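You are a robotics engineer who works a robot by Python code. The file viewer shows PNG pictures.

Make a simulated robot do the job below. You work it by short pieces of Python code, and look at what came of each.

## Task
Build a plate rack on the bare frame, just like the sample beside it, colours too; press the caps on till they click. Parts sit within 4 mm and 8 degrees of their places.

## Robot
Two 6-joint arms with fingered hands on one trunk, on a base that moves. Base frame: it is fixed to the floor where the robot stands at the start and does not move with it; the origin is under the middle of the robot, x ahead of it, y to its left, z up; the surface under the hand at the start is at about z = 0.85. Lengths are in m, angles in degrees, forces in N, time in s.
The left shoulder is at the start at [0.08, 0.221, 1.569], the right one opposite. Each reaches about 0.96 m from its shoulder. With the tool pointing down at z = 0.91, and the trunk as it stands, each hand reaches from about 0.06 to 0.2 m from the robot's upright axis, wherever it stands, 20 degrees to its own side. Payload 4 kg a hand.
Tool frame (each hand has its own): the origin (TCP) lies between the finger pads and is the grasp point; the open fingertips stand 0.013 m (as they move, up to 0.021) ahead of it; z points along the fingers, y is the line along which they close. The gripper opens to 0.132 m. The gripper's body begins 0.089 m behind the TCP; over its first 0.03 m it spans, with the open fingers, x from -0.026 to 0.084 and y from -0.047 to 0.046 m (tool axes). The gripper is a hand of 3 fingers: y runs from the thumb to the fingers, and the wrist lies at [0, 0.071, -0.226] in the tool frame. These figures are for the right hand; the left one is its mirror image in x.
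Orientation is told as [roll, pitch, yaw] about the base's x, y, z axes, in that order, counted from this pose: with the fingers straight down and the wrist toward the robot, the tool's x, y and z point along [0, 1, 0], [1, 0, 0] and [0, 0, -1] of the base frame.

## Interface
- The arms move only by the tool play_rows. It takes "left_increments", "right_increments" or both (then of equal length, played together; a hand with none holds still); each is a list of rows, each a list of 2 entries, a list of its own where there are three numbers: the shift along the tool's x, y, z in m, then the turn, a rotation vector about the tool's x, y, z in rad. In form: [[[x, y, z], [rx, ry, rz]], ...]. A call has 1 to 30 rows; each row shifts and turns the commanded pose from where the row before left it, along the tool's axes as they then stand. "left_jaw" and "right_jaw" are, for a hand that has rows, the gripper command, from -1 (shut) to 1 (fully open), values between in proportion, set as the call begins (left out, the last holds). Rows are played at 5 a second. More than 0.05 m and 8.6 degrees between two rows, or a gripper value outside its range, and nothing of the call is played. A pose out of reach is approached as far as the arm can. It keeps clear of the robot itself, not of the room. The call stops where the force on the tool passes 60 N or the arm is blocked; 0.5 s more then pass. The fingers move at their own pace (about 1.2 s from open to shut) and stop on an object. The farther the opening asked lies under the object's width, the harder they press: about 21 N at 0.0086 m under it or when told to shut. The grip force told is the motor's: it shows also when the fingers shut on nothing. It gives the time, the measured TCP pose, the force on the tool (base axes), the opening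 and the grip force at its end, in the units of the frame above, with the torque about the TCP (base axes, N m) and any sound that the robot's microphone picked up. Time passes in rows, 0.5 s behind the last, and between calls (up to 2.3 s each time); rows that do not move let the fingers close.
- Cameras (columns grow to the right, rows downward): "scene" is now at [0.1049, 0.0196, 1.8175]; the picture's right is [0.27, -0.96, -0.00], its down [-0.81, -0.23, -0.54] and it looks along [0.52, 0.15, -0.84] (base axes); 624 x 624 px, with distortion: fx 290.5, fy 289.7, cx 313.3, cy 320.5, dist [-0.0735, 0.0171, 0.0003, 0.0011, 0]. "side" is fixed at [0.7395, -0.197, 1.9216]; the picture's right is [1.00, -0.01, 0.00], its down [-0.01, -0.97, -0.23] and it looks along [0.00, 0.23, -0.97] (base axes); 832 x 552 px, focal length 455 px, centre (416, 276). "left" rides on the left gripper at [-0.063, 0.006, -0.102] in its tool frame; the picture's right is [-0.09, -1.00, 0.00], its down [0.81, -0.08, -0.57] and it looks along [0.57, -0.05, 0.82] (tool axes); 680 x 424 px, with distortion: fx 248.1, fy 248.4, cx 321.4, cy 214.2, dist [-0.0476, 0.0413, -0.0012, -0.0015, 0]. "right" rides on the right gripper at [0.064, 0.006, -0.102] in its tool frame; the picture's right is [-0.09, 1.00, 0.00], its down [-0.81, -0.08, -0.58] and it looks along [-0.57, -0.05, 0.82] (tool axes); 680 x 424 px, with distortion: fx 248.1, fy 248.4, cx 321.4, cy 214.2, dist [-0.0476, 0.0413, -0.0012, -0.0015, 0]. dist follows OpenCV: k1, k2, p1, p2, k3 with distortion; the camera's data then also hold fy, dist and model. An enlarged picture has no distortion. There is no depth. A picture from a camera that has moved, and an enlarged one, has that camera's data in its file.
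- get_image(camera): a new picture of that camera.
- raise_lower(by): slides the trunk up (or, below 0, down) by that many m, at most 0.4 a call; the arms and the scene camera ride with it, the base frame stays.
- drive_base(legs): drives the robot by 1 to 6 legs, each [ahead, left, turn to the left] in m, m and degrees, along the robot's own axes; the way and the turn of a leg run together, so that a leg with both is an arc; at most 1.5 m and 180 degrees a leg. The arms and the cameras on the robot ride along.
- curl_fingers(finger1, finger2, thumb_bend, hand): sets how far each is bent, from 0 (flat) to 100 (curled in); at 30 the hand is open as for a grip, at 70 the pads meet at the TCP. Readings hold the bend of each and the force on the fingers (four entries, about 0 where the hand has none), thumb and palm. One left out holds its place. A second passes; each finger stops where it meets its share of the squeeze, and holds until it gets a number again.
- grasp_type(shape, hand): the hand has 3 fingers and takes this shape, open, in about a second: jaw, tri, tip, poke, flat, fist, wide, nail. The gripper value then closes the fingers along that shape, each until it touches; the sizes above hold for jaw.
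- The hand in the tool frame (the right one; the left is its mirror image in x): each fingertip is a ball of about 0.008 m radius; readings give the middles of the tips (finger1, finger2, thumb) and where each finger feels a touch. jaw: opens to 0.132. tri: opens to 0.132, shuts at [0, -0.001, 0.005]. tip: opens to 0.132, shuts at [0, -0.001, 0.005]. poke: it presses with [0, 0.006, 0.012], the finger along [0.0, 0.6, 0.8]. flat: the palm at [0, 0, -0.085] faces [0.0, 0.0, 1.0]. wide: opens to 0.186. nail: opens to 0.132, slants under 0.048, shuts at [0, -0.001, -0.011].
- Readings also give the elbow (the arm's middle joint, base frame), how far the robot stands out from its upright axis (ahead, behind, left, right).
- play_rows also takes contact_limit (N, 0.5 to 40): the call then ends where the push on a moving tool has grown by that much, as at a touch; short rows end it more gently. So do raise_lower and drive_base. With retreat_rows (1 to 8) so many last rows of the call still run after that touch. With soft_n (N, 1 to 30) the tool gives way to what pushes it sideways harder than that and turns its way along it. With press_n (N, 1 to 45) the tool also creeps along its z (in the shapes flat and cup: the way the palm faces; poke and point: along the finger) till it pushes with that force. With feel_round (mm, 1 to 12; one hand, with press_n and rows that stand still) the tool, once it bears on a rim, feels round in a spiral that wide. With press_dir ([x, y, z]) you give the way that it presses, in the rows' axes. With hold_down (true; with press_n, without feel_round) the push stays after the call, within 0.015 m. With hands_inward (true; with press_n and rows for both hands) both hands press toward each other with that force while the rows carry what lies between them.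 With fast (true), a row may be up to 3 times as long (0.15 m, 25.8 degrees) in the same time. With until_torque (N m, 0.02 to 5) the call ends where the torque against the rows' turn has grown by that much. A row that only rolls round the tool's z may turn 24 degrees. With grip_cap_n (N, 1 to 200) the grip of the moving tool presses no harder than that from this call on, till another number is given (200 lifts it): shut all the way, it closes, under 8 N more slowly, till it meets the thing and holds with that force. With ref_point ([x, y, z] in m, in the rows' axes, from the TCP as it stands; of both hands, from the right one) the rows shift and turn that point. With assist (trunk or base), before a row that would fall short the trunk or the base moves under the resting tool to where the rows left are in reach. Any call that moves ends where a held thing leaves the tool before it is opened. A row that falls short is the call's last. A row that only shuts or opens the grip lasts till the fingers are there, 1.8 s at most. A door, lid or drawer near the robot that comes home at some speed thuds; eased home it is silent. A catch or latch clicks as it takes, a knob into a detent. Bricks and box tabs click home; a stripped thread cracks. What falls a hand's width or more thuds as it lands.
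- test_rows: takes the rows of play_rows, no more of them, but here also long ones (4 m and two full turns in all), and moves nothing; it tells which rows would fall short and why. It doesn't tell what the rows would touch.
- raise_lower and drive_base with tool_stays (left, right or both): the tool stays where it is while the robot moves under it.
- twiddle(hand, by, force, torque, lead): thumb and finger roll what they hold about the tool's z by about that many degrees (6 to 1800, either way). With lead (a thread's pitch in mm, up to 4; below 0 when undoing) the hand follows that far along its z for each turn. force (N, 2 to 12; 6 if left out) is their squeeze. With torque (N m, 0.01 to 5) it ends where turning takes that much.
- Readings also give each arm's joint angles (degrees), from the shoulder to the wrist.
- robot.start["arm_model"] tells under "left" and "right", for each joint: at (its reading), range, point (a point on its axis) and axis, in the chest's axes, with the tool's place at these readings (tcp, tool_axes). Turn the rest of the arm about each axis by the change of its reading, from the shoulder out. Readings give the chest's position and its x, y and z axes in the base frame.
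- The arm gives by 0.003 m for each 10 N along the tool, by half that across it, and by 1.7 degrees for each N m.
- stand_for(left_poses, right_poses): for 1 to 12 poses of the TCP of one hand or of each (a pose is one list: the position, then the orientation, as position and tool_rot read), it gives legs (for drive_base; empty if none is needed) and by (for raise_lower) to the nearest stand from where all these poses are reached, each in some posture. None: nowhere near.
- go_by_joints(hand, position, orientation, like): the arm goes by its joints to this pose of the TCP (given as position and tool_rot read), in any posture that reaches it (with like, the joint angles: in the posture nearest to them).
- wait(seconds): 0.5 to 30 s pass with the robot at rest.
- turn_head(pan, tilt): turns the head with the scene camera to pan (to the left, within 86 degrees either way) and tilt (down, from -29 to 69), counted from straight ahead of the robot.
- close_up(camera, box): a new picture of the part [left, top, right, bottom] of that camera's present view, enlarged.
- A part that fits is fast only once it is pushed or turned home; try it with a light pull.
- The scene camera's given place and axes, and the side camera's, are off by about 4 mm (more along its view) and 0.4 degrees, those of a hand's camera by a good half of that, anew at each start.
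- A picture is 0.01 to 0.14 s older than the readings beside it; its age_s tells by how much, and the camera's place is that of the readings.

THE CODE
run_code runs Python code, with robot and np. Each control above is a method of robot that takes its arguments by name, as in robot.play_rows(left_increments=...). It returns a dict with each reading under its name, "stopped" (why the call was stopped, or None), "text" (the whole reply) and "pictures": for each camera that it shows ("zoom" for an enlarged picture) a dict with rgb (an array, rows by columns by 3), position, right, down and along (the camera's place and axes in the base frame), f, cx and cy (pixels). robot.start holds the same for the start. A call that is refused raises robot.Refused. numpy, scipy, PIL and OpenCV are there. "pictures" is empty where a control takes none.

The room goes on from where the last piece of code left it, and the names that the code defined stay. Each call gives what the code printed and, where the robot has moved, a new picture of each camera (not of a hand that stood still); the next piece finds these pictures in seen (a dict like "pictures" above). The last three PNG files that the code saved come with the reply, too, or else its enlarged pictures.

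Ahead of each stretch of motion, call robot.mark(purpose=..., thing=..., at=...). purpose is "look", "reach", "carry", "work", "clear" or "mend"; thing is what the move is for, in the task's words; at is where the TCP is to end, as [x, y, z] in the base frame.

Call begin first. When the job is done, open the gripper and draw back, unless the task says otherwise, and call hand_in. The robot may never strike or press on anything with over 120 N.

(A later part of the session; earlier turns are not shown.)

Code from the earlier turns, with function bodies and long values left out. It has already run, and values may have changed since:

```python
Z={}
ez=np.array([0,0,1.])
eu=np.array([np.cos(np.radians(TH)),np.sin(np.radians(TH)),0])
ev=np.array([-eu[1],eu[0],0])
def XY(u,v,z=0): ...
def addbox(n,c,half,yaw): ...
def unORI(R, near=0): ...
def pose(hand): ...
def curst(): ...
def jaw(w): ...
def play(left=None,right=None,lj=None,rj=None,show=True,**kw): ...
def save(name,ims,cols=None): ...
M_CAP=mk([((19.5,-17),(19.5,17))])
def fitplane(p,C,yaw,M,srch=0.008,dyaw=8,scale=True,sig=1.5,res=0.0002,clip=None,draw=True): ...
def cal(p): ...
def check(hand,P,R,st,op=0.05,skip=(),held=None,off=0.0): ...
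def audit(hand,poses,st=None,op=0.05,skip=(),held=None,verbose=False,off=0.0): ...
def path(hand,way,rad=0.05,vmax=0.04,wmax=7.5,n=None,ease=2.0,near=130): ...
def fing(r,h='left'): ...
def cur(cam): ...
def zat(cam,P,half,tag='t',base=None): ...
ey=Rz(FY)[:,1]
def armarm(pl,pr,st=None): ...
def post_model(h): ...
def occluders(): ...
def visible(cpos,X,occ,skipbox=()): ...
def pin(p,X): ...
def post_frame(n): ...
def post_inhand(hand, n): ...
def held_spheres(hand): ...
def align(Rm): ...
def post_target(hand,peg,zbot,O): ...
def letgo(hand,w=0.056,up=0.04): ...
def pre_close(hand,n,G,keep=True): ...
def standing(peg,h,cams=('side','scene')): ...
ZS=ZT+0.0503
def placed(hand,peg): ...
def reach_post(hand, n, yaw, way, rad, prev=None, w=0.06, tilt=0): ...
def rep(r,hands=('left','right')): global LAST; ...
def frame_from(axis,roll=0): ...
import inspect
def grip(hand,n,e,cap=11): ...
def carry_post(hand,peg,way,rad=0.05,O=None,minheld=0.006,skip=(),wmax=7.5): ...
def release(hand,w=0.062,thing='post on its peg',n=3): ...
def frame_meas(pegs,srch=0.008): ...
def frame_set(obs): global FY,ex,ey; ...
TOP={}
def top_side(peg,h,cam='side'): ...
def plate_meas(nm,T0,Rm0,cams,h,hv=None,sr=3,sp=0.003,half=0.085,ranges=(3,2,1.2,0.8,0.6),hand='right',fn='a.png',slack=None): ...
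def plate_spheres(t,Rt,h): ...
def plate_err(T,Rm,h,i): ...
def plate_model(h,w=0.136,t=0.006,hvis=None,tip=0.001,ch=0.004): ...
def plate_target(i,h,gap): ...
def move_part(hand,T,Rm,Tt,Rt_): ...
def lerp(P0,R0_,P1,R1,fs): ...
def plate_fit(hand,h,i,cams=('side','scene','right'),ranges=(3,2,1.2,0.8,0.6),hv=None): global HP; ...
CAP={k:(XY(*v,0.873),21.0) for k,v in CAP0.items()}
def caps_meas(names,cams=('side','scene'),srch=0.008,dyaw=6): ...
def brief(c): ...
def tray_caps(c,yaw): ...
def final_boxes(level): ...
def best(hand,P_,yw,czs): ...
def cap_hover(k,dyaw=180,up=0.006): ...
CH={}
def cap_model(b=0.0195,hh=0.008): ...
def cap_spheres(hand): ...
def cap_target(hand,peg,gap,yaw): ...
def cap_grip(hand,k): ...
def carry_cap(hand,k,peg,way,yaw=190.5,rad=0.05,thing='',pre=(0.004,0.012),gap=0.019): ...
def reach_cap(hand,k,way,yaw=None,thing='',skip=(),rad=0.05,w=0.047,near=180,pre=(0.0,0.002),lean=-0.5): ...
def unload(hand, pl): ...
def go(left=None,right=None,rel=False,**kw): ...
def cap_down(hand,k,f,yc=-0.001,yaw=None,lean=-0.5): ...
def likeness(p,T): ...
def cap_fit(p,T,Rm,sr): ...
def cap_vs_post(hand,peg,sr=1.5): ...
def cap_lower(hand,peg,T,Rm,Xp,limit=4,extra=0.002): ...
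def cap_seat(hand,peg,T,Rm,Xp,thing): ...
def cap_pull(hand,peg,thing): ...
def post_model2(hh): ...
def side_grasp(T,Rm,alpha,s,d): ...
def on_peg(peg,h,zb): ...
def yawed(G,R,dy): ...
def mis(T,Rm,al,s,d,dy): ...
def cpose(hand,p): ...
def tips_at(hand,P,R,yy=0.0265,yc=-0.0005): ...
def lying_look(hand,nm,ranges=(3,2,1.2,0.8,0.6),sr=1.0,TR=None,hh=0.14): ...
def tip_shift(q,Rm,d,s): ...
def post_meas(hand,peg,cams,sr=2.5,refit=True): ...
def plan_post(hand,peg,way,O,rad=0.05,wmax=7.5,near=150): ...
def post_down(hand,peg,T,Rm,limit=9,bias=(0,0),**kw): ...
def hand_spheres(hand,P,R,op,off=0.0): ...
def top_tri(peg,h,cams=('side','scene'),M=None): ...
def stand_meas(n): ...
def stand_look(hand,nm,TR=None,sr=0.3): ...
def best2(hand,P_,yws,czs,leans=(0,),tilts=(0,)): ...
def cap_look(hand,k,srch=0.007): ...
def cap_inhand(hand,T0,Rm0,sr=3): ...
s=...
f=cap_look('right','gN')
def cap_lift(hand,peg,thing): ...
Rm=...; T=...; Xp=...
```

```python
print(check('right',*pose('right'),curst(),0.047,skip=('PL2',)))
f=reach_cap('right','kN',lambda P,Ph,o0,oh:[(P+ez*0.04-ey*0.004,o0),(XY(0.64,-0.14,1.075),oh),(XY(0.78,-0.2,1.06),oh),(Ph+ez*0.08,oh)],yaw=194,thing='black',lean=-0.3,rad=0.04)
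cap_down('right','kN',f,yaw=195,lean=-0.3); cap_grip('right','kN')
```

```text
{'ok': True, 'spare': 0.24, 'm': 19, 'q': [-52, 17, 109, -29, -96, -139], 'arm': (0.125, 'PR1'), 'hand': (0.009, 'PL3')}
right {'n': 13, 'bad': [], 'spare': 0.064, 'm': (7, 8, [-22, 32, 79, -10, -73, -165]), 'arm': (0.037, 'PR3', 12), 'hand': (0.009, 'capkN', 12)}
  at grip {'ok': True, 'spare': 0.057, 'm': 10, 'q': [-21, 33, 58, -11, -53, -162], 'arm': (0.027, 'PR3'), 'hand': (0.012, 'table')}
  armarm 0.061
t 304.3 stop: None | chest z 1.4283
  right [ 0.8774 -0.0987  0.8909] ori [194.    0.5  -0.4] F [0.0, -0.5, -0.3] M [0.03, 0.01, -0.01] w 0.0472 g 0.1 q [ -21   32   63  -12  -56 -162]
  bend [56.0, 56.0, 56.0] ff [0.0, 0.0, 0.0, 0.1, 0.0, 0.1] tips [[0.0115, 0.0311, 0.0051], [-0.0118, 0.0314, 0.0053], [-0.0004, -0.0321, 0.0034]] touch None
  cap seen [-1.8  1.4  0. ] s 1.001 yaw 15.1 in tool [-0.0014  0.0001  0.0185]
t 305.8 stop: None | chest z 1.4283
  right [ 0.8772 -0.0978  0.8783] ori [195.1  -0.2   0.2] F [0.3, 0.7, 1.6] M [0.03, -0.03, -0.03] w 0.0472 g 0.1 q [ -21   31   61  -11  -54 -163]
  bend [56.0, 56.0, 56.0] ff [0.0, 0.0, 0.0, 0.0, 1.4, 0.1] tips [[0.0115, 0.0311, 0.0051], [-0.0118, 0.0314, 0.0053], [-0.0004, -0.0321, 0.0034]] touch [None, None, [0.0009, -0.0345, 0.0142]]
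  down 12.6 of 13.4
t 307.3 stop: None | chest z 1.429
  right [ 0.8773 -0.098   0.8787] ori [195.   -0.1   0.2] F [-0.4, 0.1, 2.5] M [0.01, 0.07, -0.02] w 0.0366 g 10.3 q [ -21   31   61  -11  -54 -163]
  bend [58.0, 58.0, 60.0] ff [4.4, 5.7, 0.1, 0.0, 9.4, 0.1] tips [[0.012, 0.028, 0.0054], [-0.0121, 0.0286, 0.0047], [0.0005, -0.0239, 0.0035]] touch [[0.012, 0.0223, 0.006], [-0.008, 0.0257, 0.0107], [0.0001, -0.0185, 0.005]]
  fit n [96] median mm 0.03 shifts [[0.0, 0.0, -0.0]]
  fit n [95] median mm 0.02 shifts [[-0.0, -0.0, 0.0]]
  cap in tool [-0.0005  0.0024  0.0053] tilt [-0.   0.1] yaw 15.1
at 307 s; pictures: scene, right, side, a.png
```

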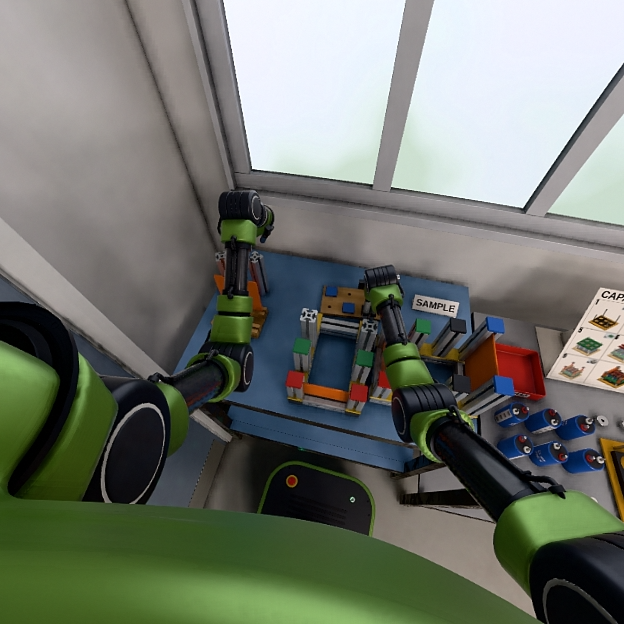

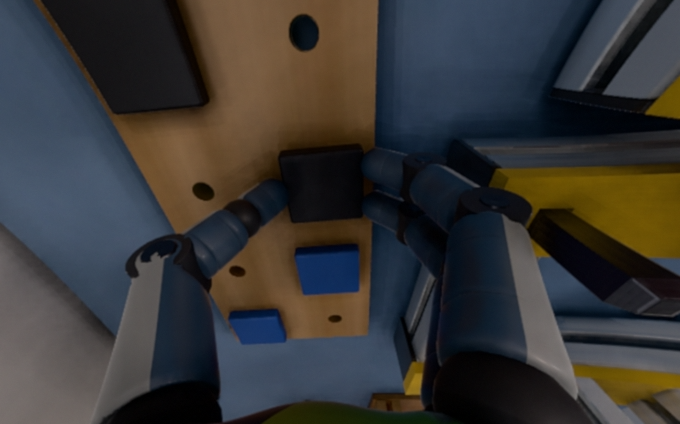

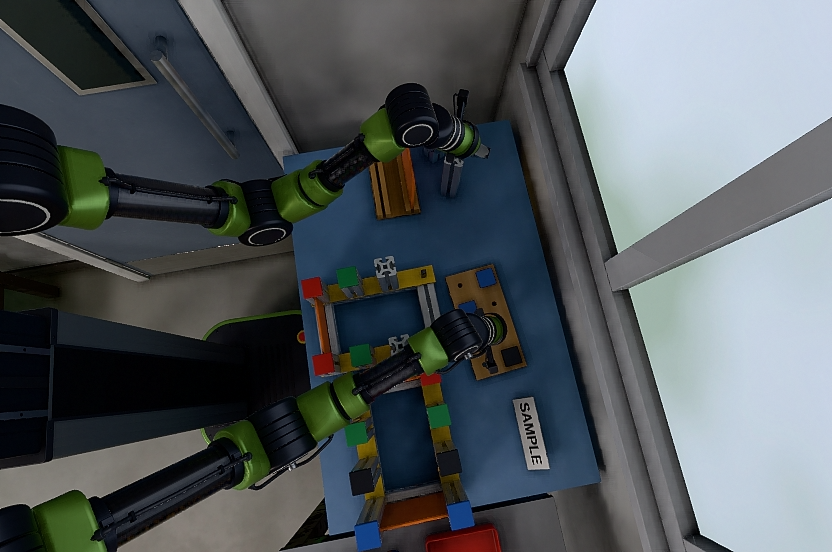

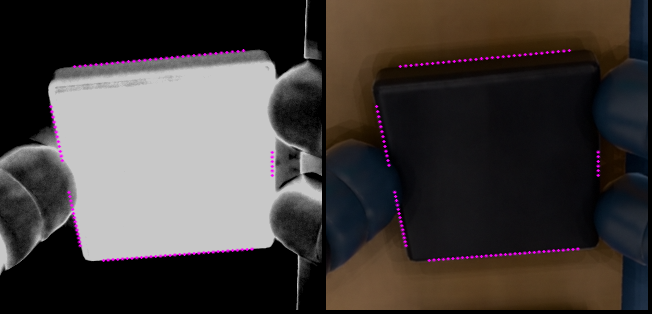

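```python
top_side('L3',0.14)
cap_lift('right','L3','black')
T,Rm,Xp=carry_cap('right','kN','L3',lambda P,Ph,o0,oh:[(P+ez*0.13+ev*0.01,o0),(XY(0.76,-0.15,1.088),oh)],thing='black',yaw=190.5,pre=(0.008,),rad=0.05,gap=0.02)
```

```text
L3 side off along/across [-0.25  0.39] yaw 0.27 score 6.02
t 308.3 stop: None | chest z 1.429
  right [ 0.8776 -0.0988  0.8866] ori [195.   -0.2   0.1] F [1.2, -0.1, -0.5] M [0.05, -0.03, 0.0] w 0.0362 g 9.9 q [ -21   31   63  -10  -55 -164]
  bend [58.0, 58.0, 60.0] ff [4.4, 4.7, 0.0, 0.0, 9.1, 0.0] tips [[0.012, 0.028, 0.0054], [-0.0118, 0.0278, 0.0055], [0.0005, -0.0239, 0.0035]] touch [[0.0122, 0.0222, 0.005], [-0.0125, 0.022, 0.005], [-0.0004, -0.018, 0.0047]]
  fit n [100] median mm 0.04 shifts [[-0.0, -0.0, 0.0]]
  fit n [95] median mm 0.02 shifts [[-0.0, 0.0, -0.0]]
  cap in tool [-0.0004  0.0026  0.0045] tilt [-0.1  1.6] yaw 14.9
right {'n': 11, 'bad': [], 'spare': 0.08, 'm': (7, 0, [-21, 32, 67, -10, -60, -165]), 'arm': (0.06, 'PR3', 0), 'hand': (0.019, 'PL3', 10), 'held': (0.005, 'PL3', 10)}
  armarm 0.071
t 311.4 stop: None | chest z 1.429
  right [0.6812 0.0285 1.0756] ori [191.3  -1.8   0.3] F [0.2, 0.3, 0.1] M [-0.01, 0.0, 0.03] w 0.0362 g 10.3 q [ -45   28  101  -24  -95 -148]
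  bend [58.0, 58.0, 60.0] ff [4.4, 4.6, 0.1, 0.0, 8.5, 0.0] tips [[0.012, 0.028, 0.0054], [-0.0118, 0.0278, 0.0055], [0.0005, -0.0239, 0.0035]] touch [[0.0121, 0.0223, 0.0052], [-0.0116, 0.0218, 0.0048], [0.0, -0.0179, 0.0065]]
  fit n [94] median mm 0.03 shifts [[0.0, 0.0, -0.0]]
  fit n [92] median mm 0.03 shifts [[0.0, -0.0, 0.0]]
  fit n [205] median mm 0.04 shifts [[-0.0, 0.0, 0.0]]
  post seen [-1.9  0.2  0.7] | stub off along/across [0.87 0.95] gap 21.2 rot [0.1 0.4 0. ] in tool [-0.0003  0.0021  0.0045]
at 311 s; pictures: scene, right, side, a.png
```

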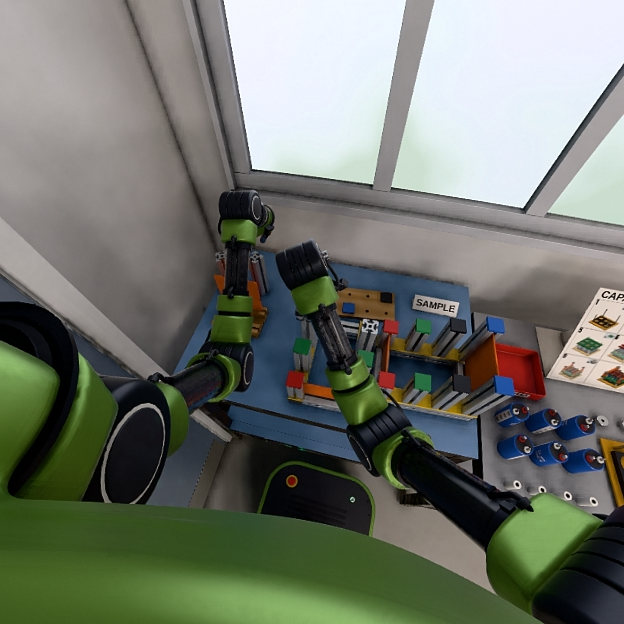

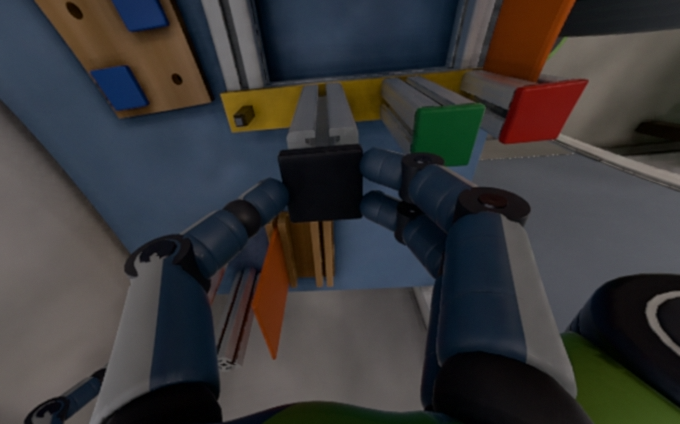

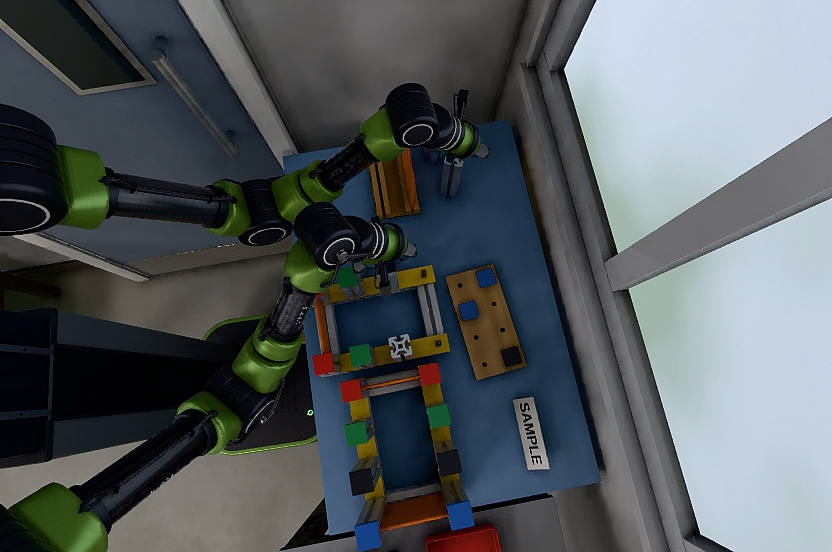

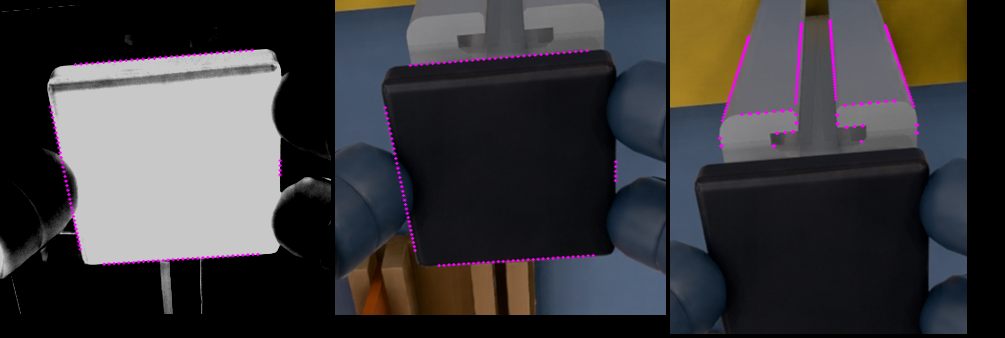

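```python
cap_seat('right','L3',T,Rm,Xp,'black')
CAP.pop('kN',None); caps_meas(['kF'],srch=0.006,dyaw=4); top_side('R3',0.14)
```

```text
t 313.7 stop: None | chest z 1.4296
  right [0.6797 0.028  1.0552] ori [191.2  -1.9   0.7] F [-0.6, 0.6, 4.0] M [-0.03, 0.02, 0.04] w 0.0362 g 10.5 q [ -45   26  100  -24  -92 -146]
  extra {'heard': 'snap'}
  bend [58.0, 58.0, 60.0] ff [4.9, 4.9, 0.0, 0.0, 9.9, 0.0] tips [[0.012, 0.028, 0.0054], [-0.0118, 0.0278, 0.0055], [0.0005, -0.0239, 0.0035]] touch [[0.0114, 0.0226, 0.0053], [-0.0117, 0.0219, 0.005], [0.0, -0.0189, 0.0049]]
  down 20.4 of 21.2
t 314.8 stop: None | chest z 1.428
  right [0.6793 0.0294 1.0515] ori [191.3  -2.    0.9] F [-1.9, -0.2, 15.3] M [-0.02, 0.09, 0.03] w 0.037 g 11.8 q [ -45   26  100  -24  -92 -146]
  bend [59.0, 59.0, 60.0] ff [7.3, 7.2, 0.1, 0.1, 12.8, 0.1] tips [[0.0122, 0.0268, 0.0043], [-0.0115, 0.0269, 0.0047], [0.0005, -0.0239, 0.0035]] touch [[0.0123, 0.0217, 0.0046], [-0.0121, 0.0214, 0.0051], [-0.0004, -0.0181, 0.003]]
t 315.5 stop: None | chest z 1.4277
  right [0.6804 0.0269 1.0553] ori [191.3  -1.9   0.6] F [0.4, 0.7, -2.2] M [0.01, -0.04, 0.0] w 0.0363 g 10.6 q [ -45   26  100  -24  -92 -147]
t 316.2 stop: None | chest z 1.4279
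  right [0.6802 0.028  1.0547] ori [191.3  -1.9   0.7] F [-0.6, 0.4, 2.5] M [-0.01, -0.06, -0.02] w 0.0362 g 10.1 q [ -45   26  100  -24  -92 -146]
kF [ 0.9218 -0.2896  0.8725] [0.0004, 0.0004] [15.5 15.5] side only [ 0.9216 -0.2899  0.873 ]
R3 side off along/across [0.03 0.34] yaw 0.46 score 6.27
at 316 s; pictures: scene, right, side, b.png, a.png
```

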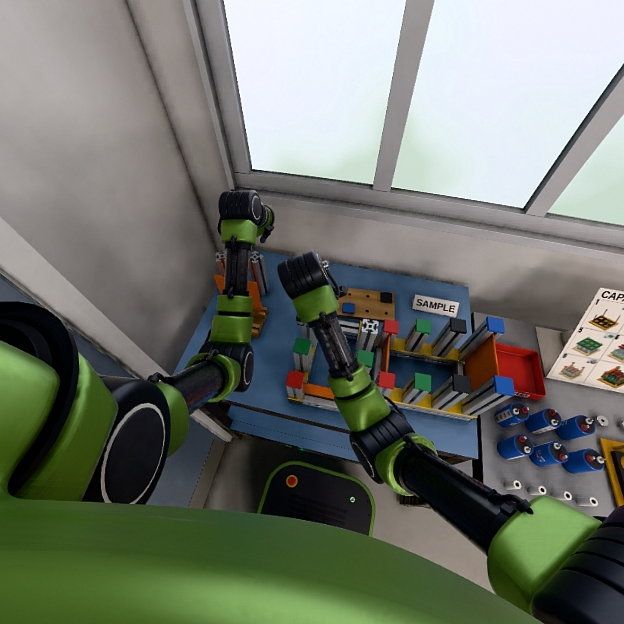

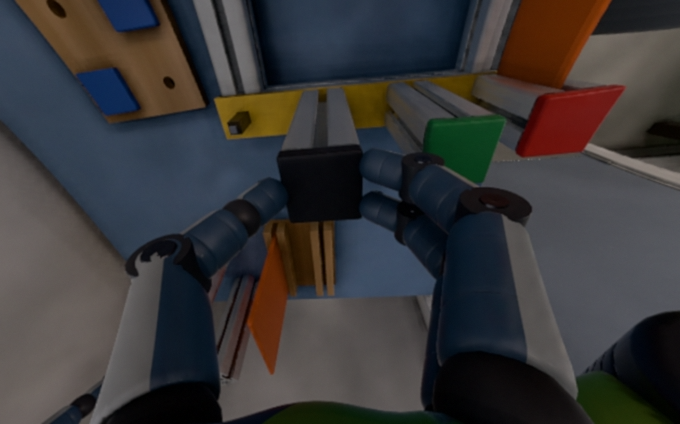

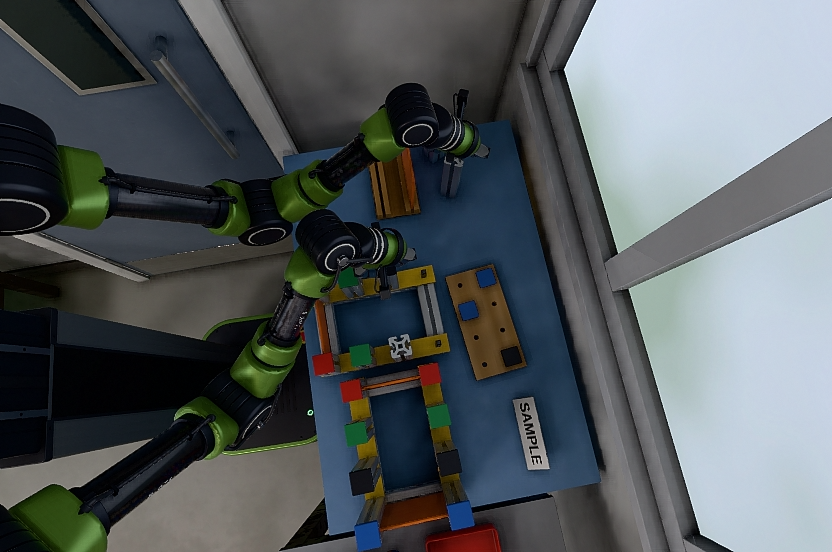

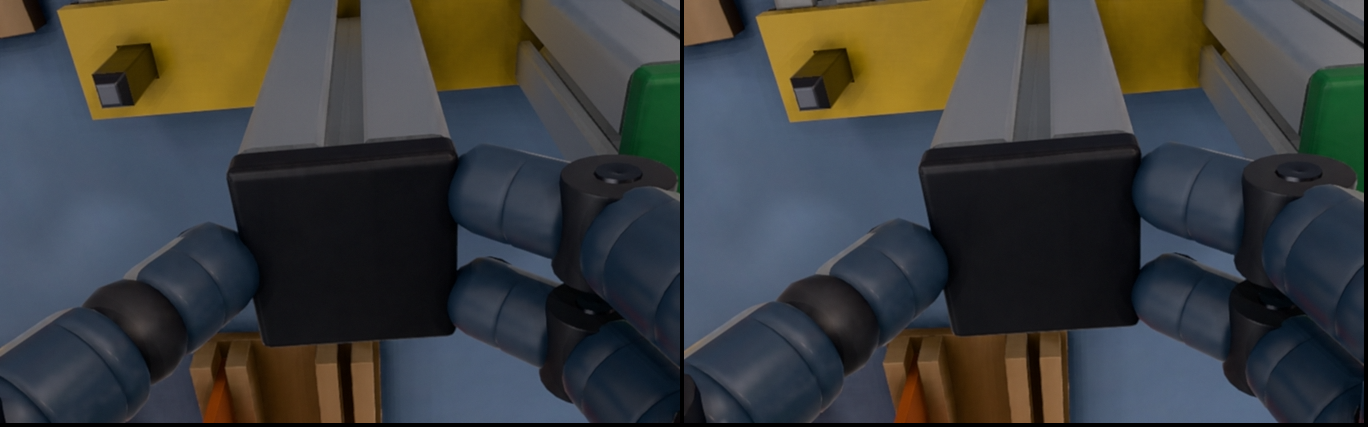

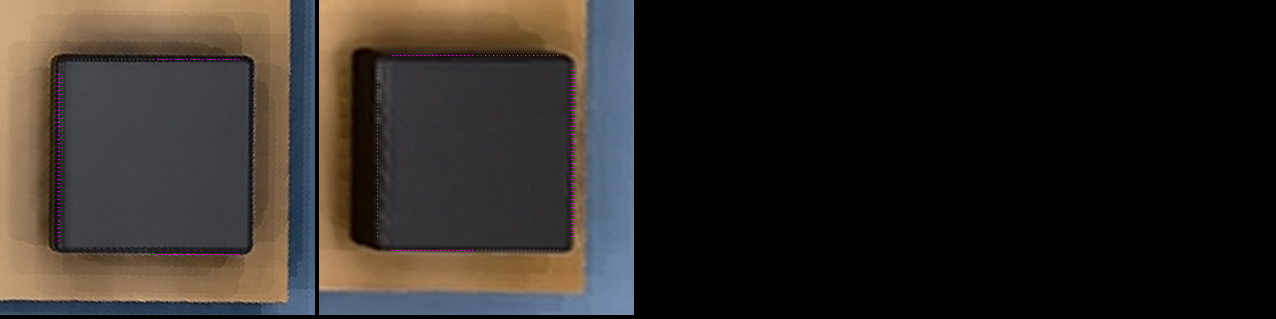

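```python
f=reach_cap('right','kF',lambda P,Ph,o0,oh:[(P+ez*0.035,o0),(XY(0.80,-0.19,1.06),oh),(Ph+ez*0.07-eu*0.015,oh)],yaw=191,thing='black',lean=-0.5,rad=0.05)
cap_down('right','kF',f,yaw=192.5,lean=-0.8); cap_grip('right','kF')
```

```text
right {'n': 13, 'bad': [], 'spare': 0.018, 'm': (5, 9, [-15, 40, 59, -8, -60, -167]), 'arm': (0.071, 's1', 7), 'hand': (0.009, 'capkF', 12)}
  at grip {'ok': True, 'spare': 0.011, 'm': 8, 'q': [-14, 47, 33, -10, -41, -164], 'arm': (0.076, 's5'), 'hand': (0.012, 'table')}
  armarm 0.072
t 320.6 stop: None | chest z 1.4289
  right [ 0.9539 -0.1488  0.8927] ori [190.8   0.1  -0.7] F [-0.3, 0.0, -0.8] M [0.01, 0.01, -0.01] w 0.0465 g 0.0 q [ -14   43   43   -9  -48 -166]
  bend [56.0, 56.0, 56.0] ff [0.1, 0.0, 0.1, 0.1, 0.0, 0.0] tips [[0.011, 0.0312, 0.0049], [-0.012, 0.0323, 0.0054], [0.0, -0.0318, 0.0043]] touch None
  cap seen [-2.4  1.   0. ] s 1.010 yaw 15.0 in tool [-0.0067 -0.0012  0.0201]
t 322.9 stop: stopped in row 5 (right hand): the force on the tool changed by as much as  | chest z 1.4288
  right [ 0.9555 -0.1411  0.8788] ori [192.3   0.2  -1. ] F [0.4, -0.5, 1.8] M [-0.04, 0.08, 0.01] w 0.0456 g 0.0 q [ -14   46   36   -9  -44 -166]
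  bend [56.0, 56.0, 56.0] ff [1.7, 0.2, 0.1, 0.0, 0.0, 0.0] tips [[0.0119, 0.0312, 0.0065], [-0.0117, 0.0315, 0.0043], [0.0, -0.0318, 0.0043]] touch [[0.0097, 0.0315, 0.0152], None, None]
  down 13.9 of 15.2
t 324.4 stop: None | chest z 1.4289
  right [ 0.9553 -0.141   0.8784] ori [192.4   0.1  -0.7] F [1.4, 0.0, 1.2] M [0.0, 0.06, 0.02] w 0.0365 g 10.1 q [ -14   45   37   -9  -43 -166]
  bend [59.0, 59.0, 59.0] ff [5.1, 6.8, 0.1, 0.1, 10.3, 0.0] tips [[0.0118, 0.0259, 0.0052], [-0.0117, 0.0257, 0.005], [0.0002, -0.0262, 0.0043]] touch [[0.0106, 0.0191, 0.0054], [-0.012, 0.0223, 0.0082], [0.0013, -0.0208, 0.0049]]
  fit n [98] median mm 0.04 shifts [[0.0, 0.0, -0.0]]
  fit n [97] median mm 0.02 shifts [[-0.0, -0.0, 0.0]]
  cap in tool [0.0018 0.0003 0.005 ] tilt [0.1 0.1] yaw 13.7
at 324 s; pictures: scene, right, side, a.png
```

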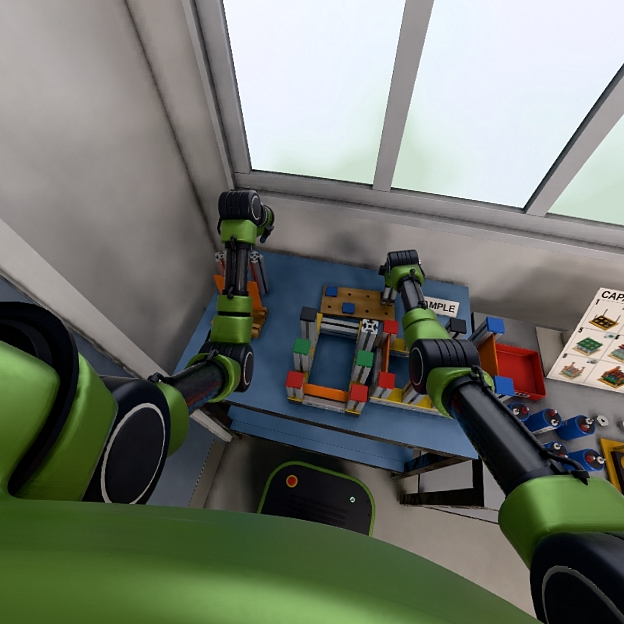

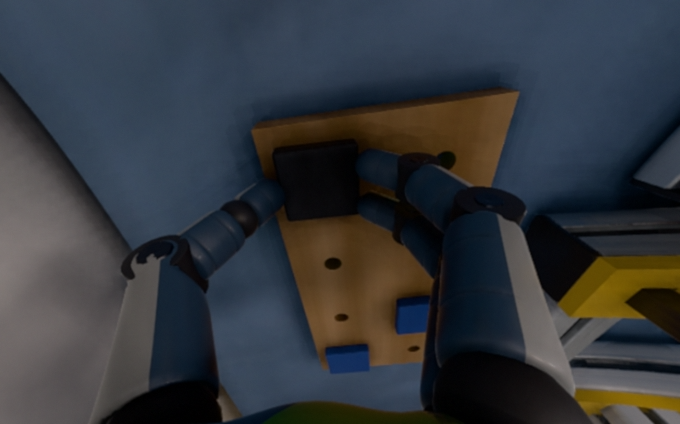

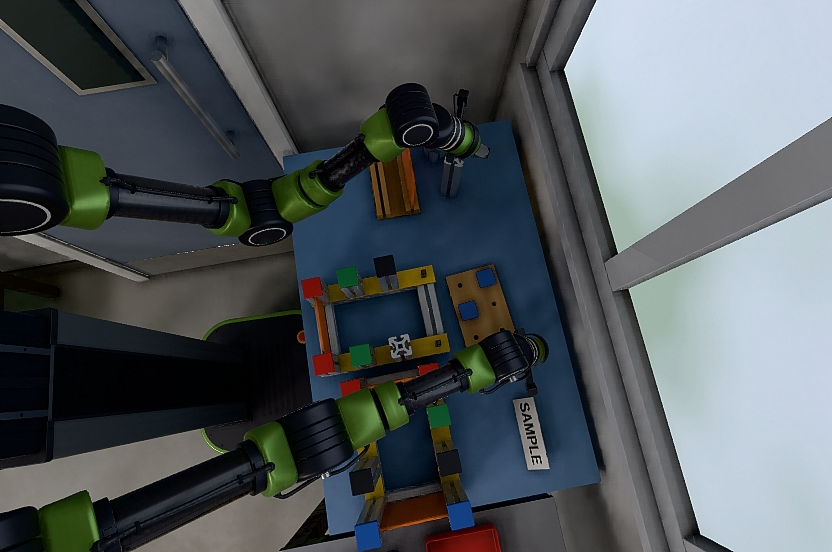

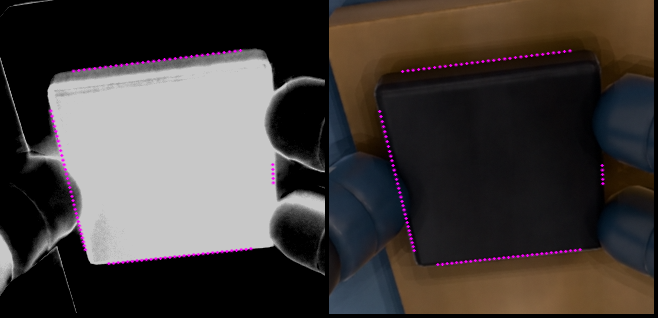

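```python
cap_lift('right','R3','black')
T,Rm,Xp=carry_cap('right','kF','R3',lambda P,Ph,o0,oh:[(P+ez*0.11-eu*0.03+ev*0.01,(190,0,0)),(XY(0.77,-0.25,1.088),oh)],thing='black',yaw=189,pre=(0.008,),rad=0.05,gap=0.02)
```

```text
t 325.6 stop: None | chest z 1.4289
  right [ 0.9551 -0.14    0.8873] ori [192.2   0.1  -0.8] F [0.4, -0.1, -1.2] M [-0.01, 0.02, -0.02] w 0.0365 g 9.9 q [ -14   44   40   -9  -46 -166]
  bend [59.0, 59.0, 59.0] ff [4.9, 4.6, 0.0, 0.0, 9.7, 0.0] tips [[0.0118, 0.0259, 0.0052], [-0.0125, 0.0268, 0.0049], [0.0002, -0.0262, 0.0043]] touch [[0.0104, 0.0204, 0.0051], [-0.0112, 0.0212, 0.0048], [0.0008, -0.0205, 0.0039]]
  fit n [95] median mm 0.03 shifts [[-0.0, 0.0, -0.0]]
  fit n [95] median mm 0.03 shifts [[-0.0, -0.0, 0.0]]
  cap in tool [0.0018 0.0007 0.0049] tilt [-0.6  0.9] yaw 13.8
right {'n': 11, 'bad': [], 'spare': 0.036, 'm': (6, 0, [-15, 43, 49, -9, -53, -166]), 'arm': (0.069, 's1', 4), 'hand': (0.02, 'PR3', 10), 'held': (0.005, 'PR3', 10)}
  armarm 0.225
t 328.8 stop: None | chest z 1.4286
  right [ 0.7051 -0.1304  1.0775] ori [189.7  -0.7  -1.1] F [-0.1, -0.8, -0.4] M [0.02, 0.01, 0.03] w 0.0354 g 10.3 q [ -29   18  119  -16 -100 -161]
  bend [59.0, 59.0, 59.0] ff [4.3, 4.9, 0.1, 0.1, 9.1, 0.0] tips [[0.0118, 0.0259, 0.0052], [-0.0123, 0.0266, 0.0049], [0.0002, -0.0262, 0.0043]] touch [[0.0111, 0.0199, 0.0056], [-0.0121, 0.0196, 0.005], [0.0005, -0.0198, 0.0045]]
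  fit n [93] median mm 0.04 shifts [[0.0, 0.0, 0.0]]
  fit n [93] median mm 0.01 shifts [[0.0, -0.0, 0.0]]
  fit n [189] median mm 0.03 shifts [[-0.0, 0.0, 0.0]]
  post seen [-0.7  0.9  1.3] | stub off along/across [-2.92 -2.81] gap 22.6 rot [-0.7  0.1 -0.3] in tool [0.0018 0.0004 0.0043]
at 329 s; pictures: scene, right, side, a.png
```

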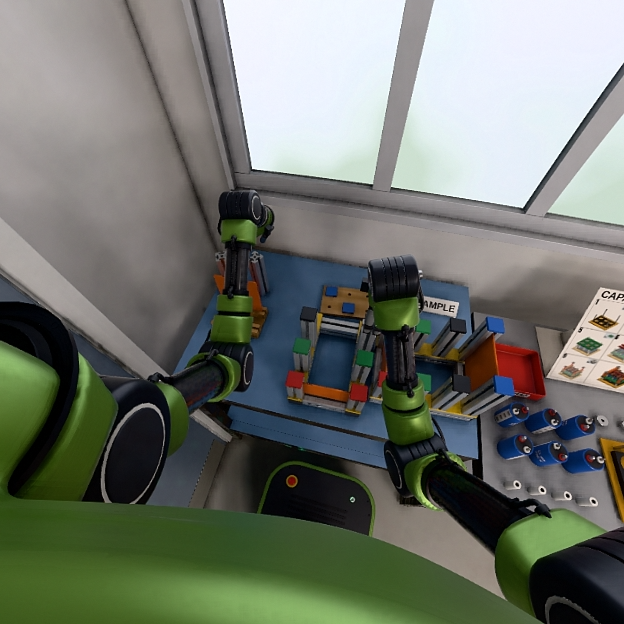

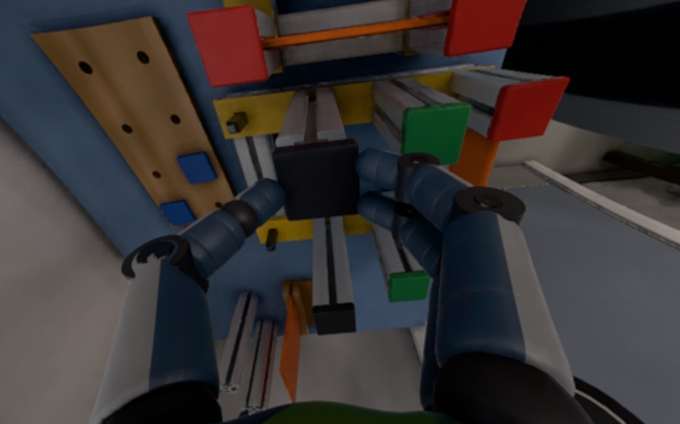

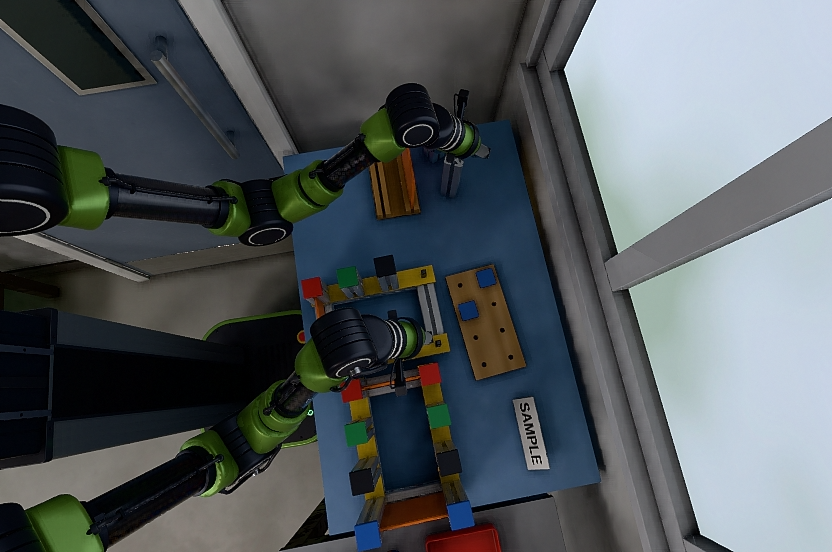

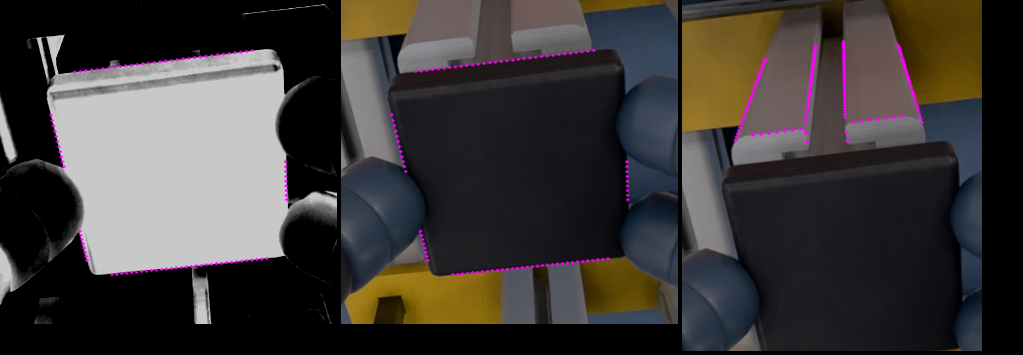

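```python
cap_seat('right','R3',T,Rm,Xp,'black')
CAP.pop('kF',None)
```

```text
t 331.4 stop: stopped in row 9 (right hand): the force on the tool changed by as much as  | chest z 1.4285
  right [ 0.7074 -0.1275  1.0558] ori [189.8  -1.8  -1. ] F [-1.0, -0.1, 0.9] M [0.0, 0.04, 0.03] w 0.0352 g 10.4 q [ -28   16  117  -15  -96 -160]
  extra {'heard': 'snap'}
  bend [59.0, 59.0, 60.0] ff [5.1, 5.0, 0.0, 0.0, 9.4, 0.0] tips [[0.0118, 0.0259, 0.0052], [-0.0123, 0.0266, 0.0049], [0.0002, -0.0262, 0.0043]] touch [[0.0111, 0.0195, 0.0051], [-0.0116, 0.0199, 0.0061], [-0.0002, -0.0203, 0.0057]]
  down 21.7 of 22.6
t 332.4 stop: None | chest z 1.4285
  right [ 0.7077 -0.1263  1.054 ] ori [189.8  -1.8  -0.9] F [-2.2, -0.8, 14.6] M [-0.04, 0.1, -0.01] w 0.0362 g 12.1 q [ -28   16  116  -15  -95 -160]
  bend [59.0, 59.0, 59.0] ff [7.7, 7.8, 0.0, 0.1, 13.2, 0.1] tips [[0.0118, 0.0259, 0.0052], [-0.0119, 0.0269, 0.0051], [-0.0001, -0.0249, 0.0032]] touch [[0.0111, 0.0211, 0.0056], [-0.012, 0.021, 0.005], [0.0005, -0.0186, 0.0032]]
t 333.3 stop: None | chest z 1.4273
  right [ 0.7086 -0.1267  1.0557] ori [189.9  -1.7  -0.9] F [0.6, 0.3, -2.8] M [-0.01, -0.03, 0.03] w 0.0355 g 10.0 q [ -29   16  117  -15  -96 -160]
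t 334.0 stop: None | chest z 1.4285
  right [ 0.7079 -0.1263  1.0553] ori [189.9  -1.7  -0.8] F [-0.2, -0.7, 1.5] M [0.01, 0.04, -0.02] w 0.0353 g 9.8 q [ -29   16  117  -15  -96 -160]
at 334 s; pictures: scene, right, side, b.png
```

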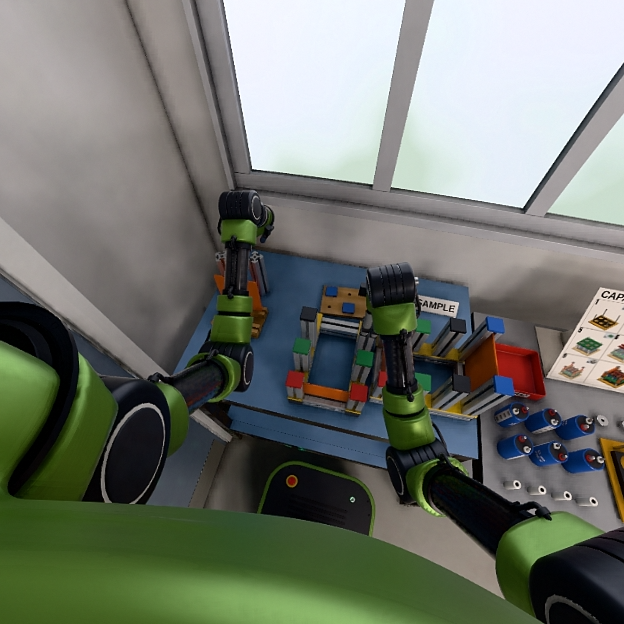

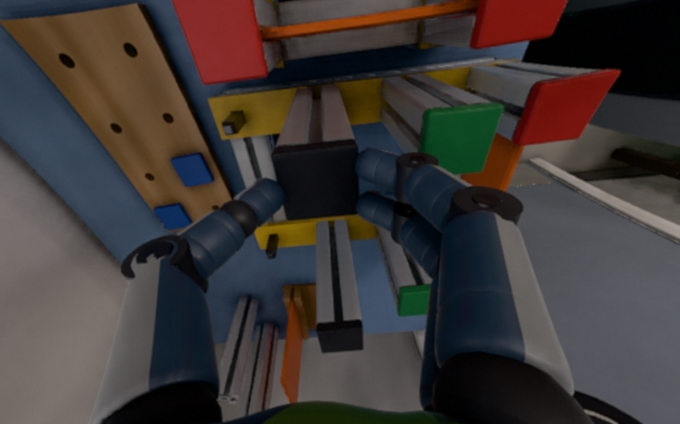

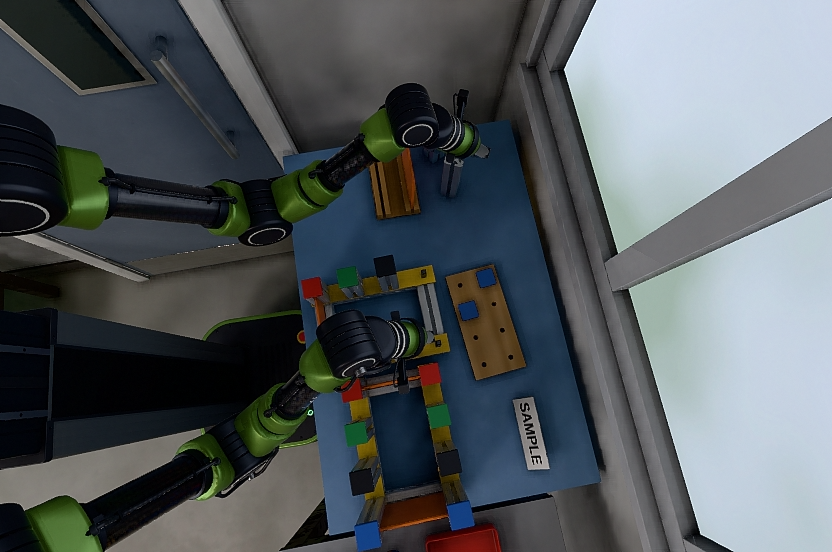

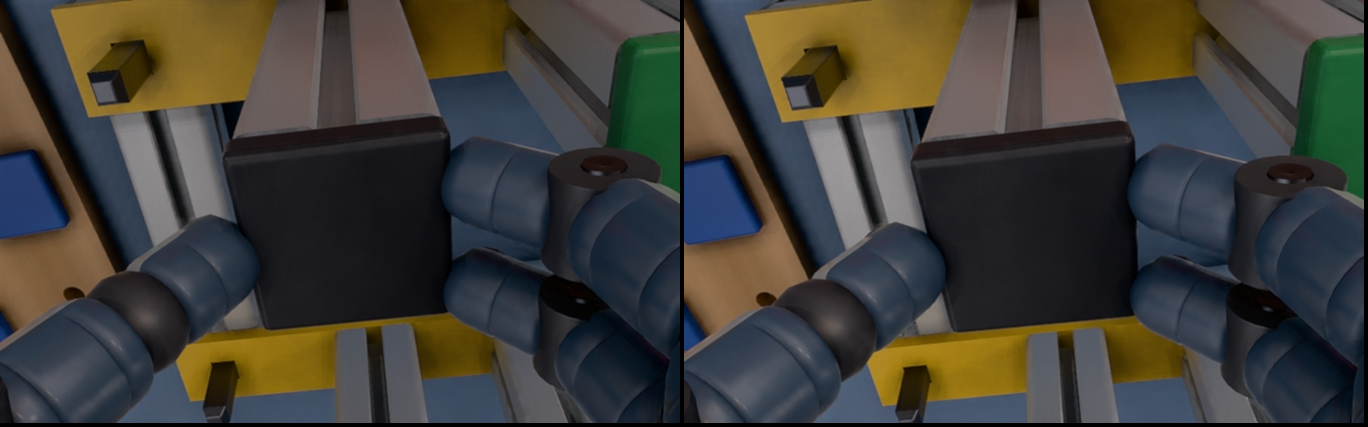

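```python
st=curst(); Pr,Rr=pose('right'); o0=tuple(unORI(Rr,180))
pr=[(Pr,Rr)]+path('right',[(Pr+ez*0.05,(188,0,0)),(XY(0.73,-0.35,1.14),(175,0,4)),(XY(0.76,-0.44,1.145),(165,0,8))],rad=0.04,n=10,ease=2,near=180)
P,R=pose('left'); T,Rm,q=stand_look('left','F')
Pc,_=cpose('left',Z['t']); Gf,Rf=side_grasp(T,Rm,21,0.0195,0.006); Gf=Gf+(P-Pc)
pl=[(P,R)]*3+lerp(P,R,Gf,Rf,(0.08,0.25,0.48,0.7,0.87,0.97,1,1))
o=audit('left',pl,op=0.057); o2=audit('right',pr[2:],op=0.047)
pls=[side_grasp(*on_peg('R4',0.17,ZS+z_),21,0.02,0.006) for z_ in (0,0.07)]
print(armarm(pls,pr[-1:]),len(pl),len(pr))
assert not o2['bad'] and o2['hand'][0]>0.002 and o2['arm'][0]>0.02 and o['hand'][0]>0.004
robot.mark(purpose='reach',thing='17 cm post',at=Gf.tolist())
r=go(left=pl,right=pr,rj=jaw(0.047),rel=True); fing(r)
T,Rm,q=stand_look('left','F')
```

```text
fit n [144] median mm 0.04 shifts [[-0.0, 0.0, 0.0]]
  shut tips in post frame (side,toward hand,from top) mm [[-26.2, -7.3, -47.8], [-26.3, 15.1, -39.1], [26.7, 4.5, -44.1]]
left {'n': 11, 'bad': [], 'spare': 0.163, 'm': (33, 0, [11, 29, 96, 8, -81, 139]), 'arm': (0.089, 'PL1', 8), 'hand': (0.007, 'F', 6)}
right {'n': 9, 'bad': [], 'spare': 0.284, 'm': (8, 4, [-16, 24, 120, -20, -103, -164]), 'arm': (0.059, 's2', 8), 'hand': (0.026, 'PR3', 0)}
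0.097 11 11
t 337.4 stop: None | chest z 1.429
  left [0.8259 0.2689 1.0048] ori [163.3 -20.7   0. ] F [0.1, -0.2, -0.7] M [0.03, 0.02, -0.02] w 0.0573 g 0.1 q [ 11  24  92   9 -72 138]
  right [ 0.8223 -0.3177  1.1431] ori [165.    0.4   7.7] F [0.4, -0.2, 0.7] M [0.0, 0.01, 0.0] w 0.0461 g 0.1 q [  -6   25  118  -21  -99 -164]
  bend [53.0, 53.0, 53.0] ff [0.1, 0.1, 0.0, 0.0, 0.1, 0.0] tips [[-0.0124, 0.0357, 0.0047], [0.0124, 0.0365, 0.0043], [0.0001, -0.0381, 0.0043]] touch None
  fit n [144] median mm 0.04 shifts [[0.0, -0.0, 0.0]]
  shut tips in post frame (side,toward hand,from top) mm [[-25.4, -4.9, 15.7], [-25.5, 17.6, 24.2], [27.6, 7.0, 19.1]]
at 337 s; pictures: scene, right, left, side, a.png
```

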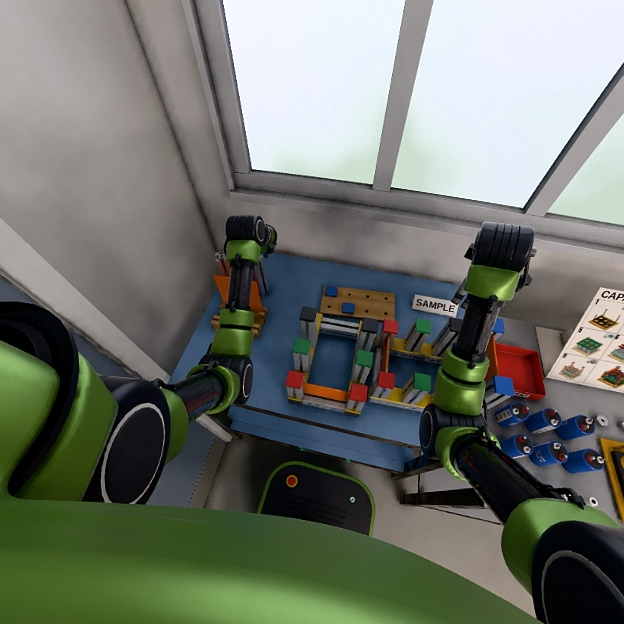

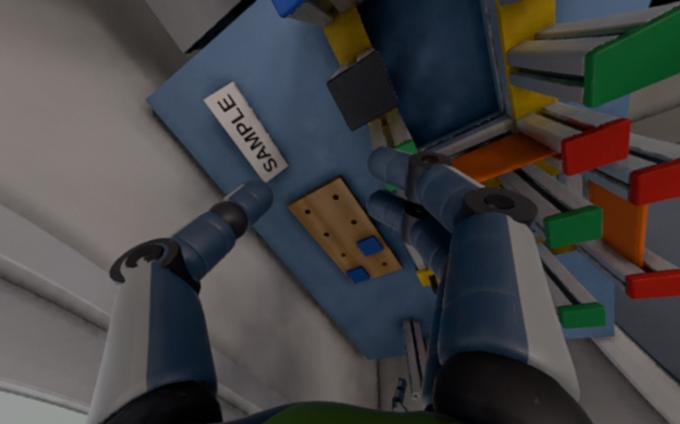

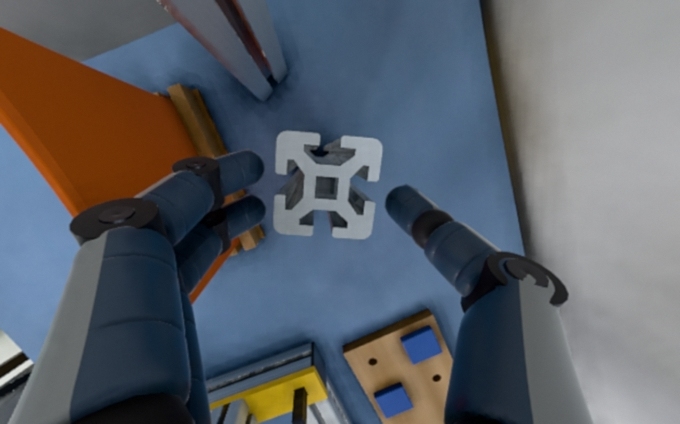

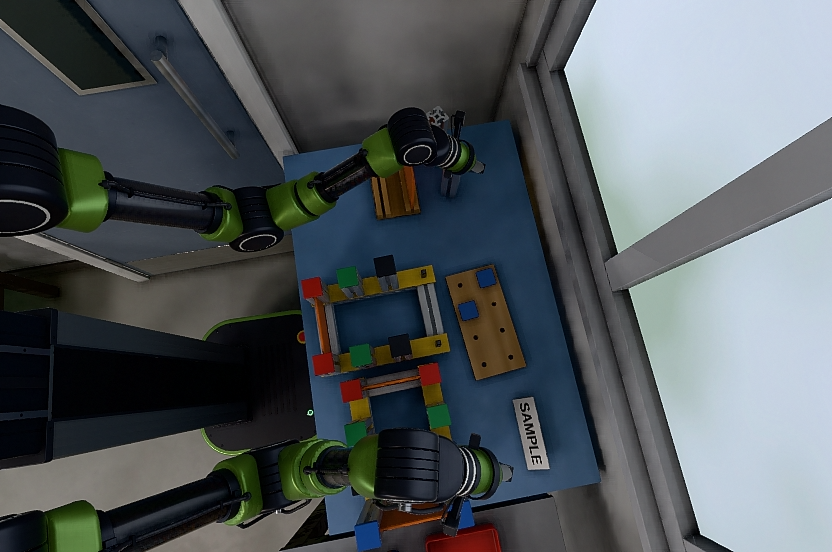

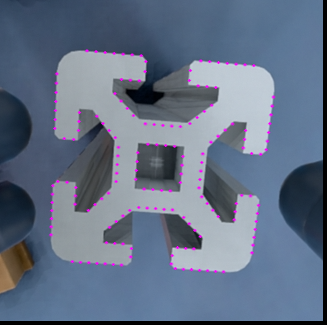

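```python
import inspect
T,Rm,q=stand_look('left','F')
print(T,np.round(Rm,3)); e=tip_shift(q,Rm,0.006,0.0195); print(e)
save('b.png',[cur('side')['rgb']]); save('c.png',[cur('scene')['rgb']])
```

```text
fit n [144] median mm 0.04 shifts [[0.0, -0.0, 0.0]]
  shut tips in post frame (side,toward hand,from top) mm [[-25.4, -4.9, 15.7], [-25.5, 17.6, 24.2], [27.6, 7.0, 19.1]]
[0.8293 0.2766 1.0211] [[ 0.959  0.282  0.   ]
 [-0.282  0.959  0.   ]
 [-0.    -0.     1.   ]]
[-0.0009  0.0006  0.    ]
at 337 s; pictures: a.png, b.png, c.png
```

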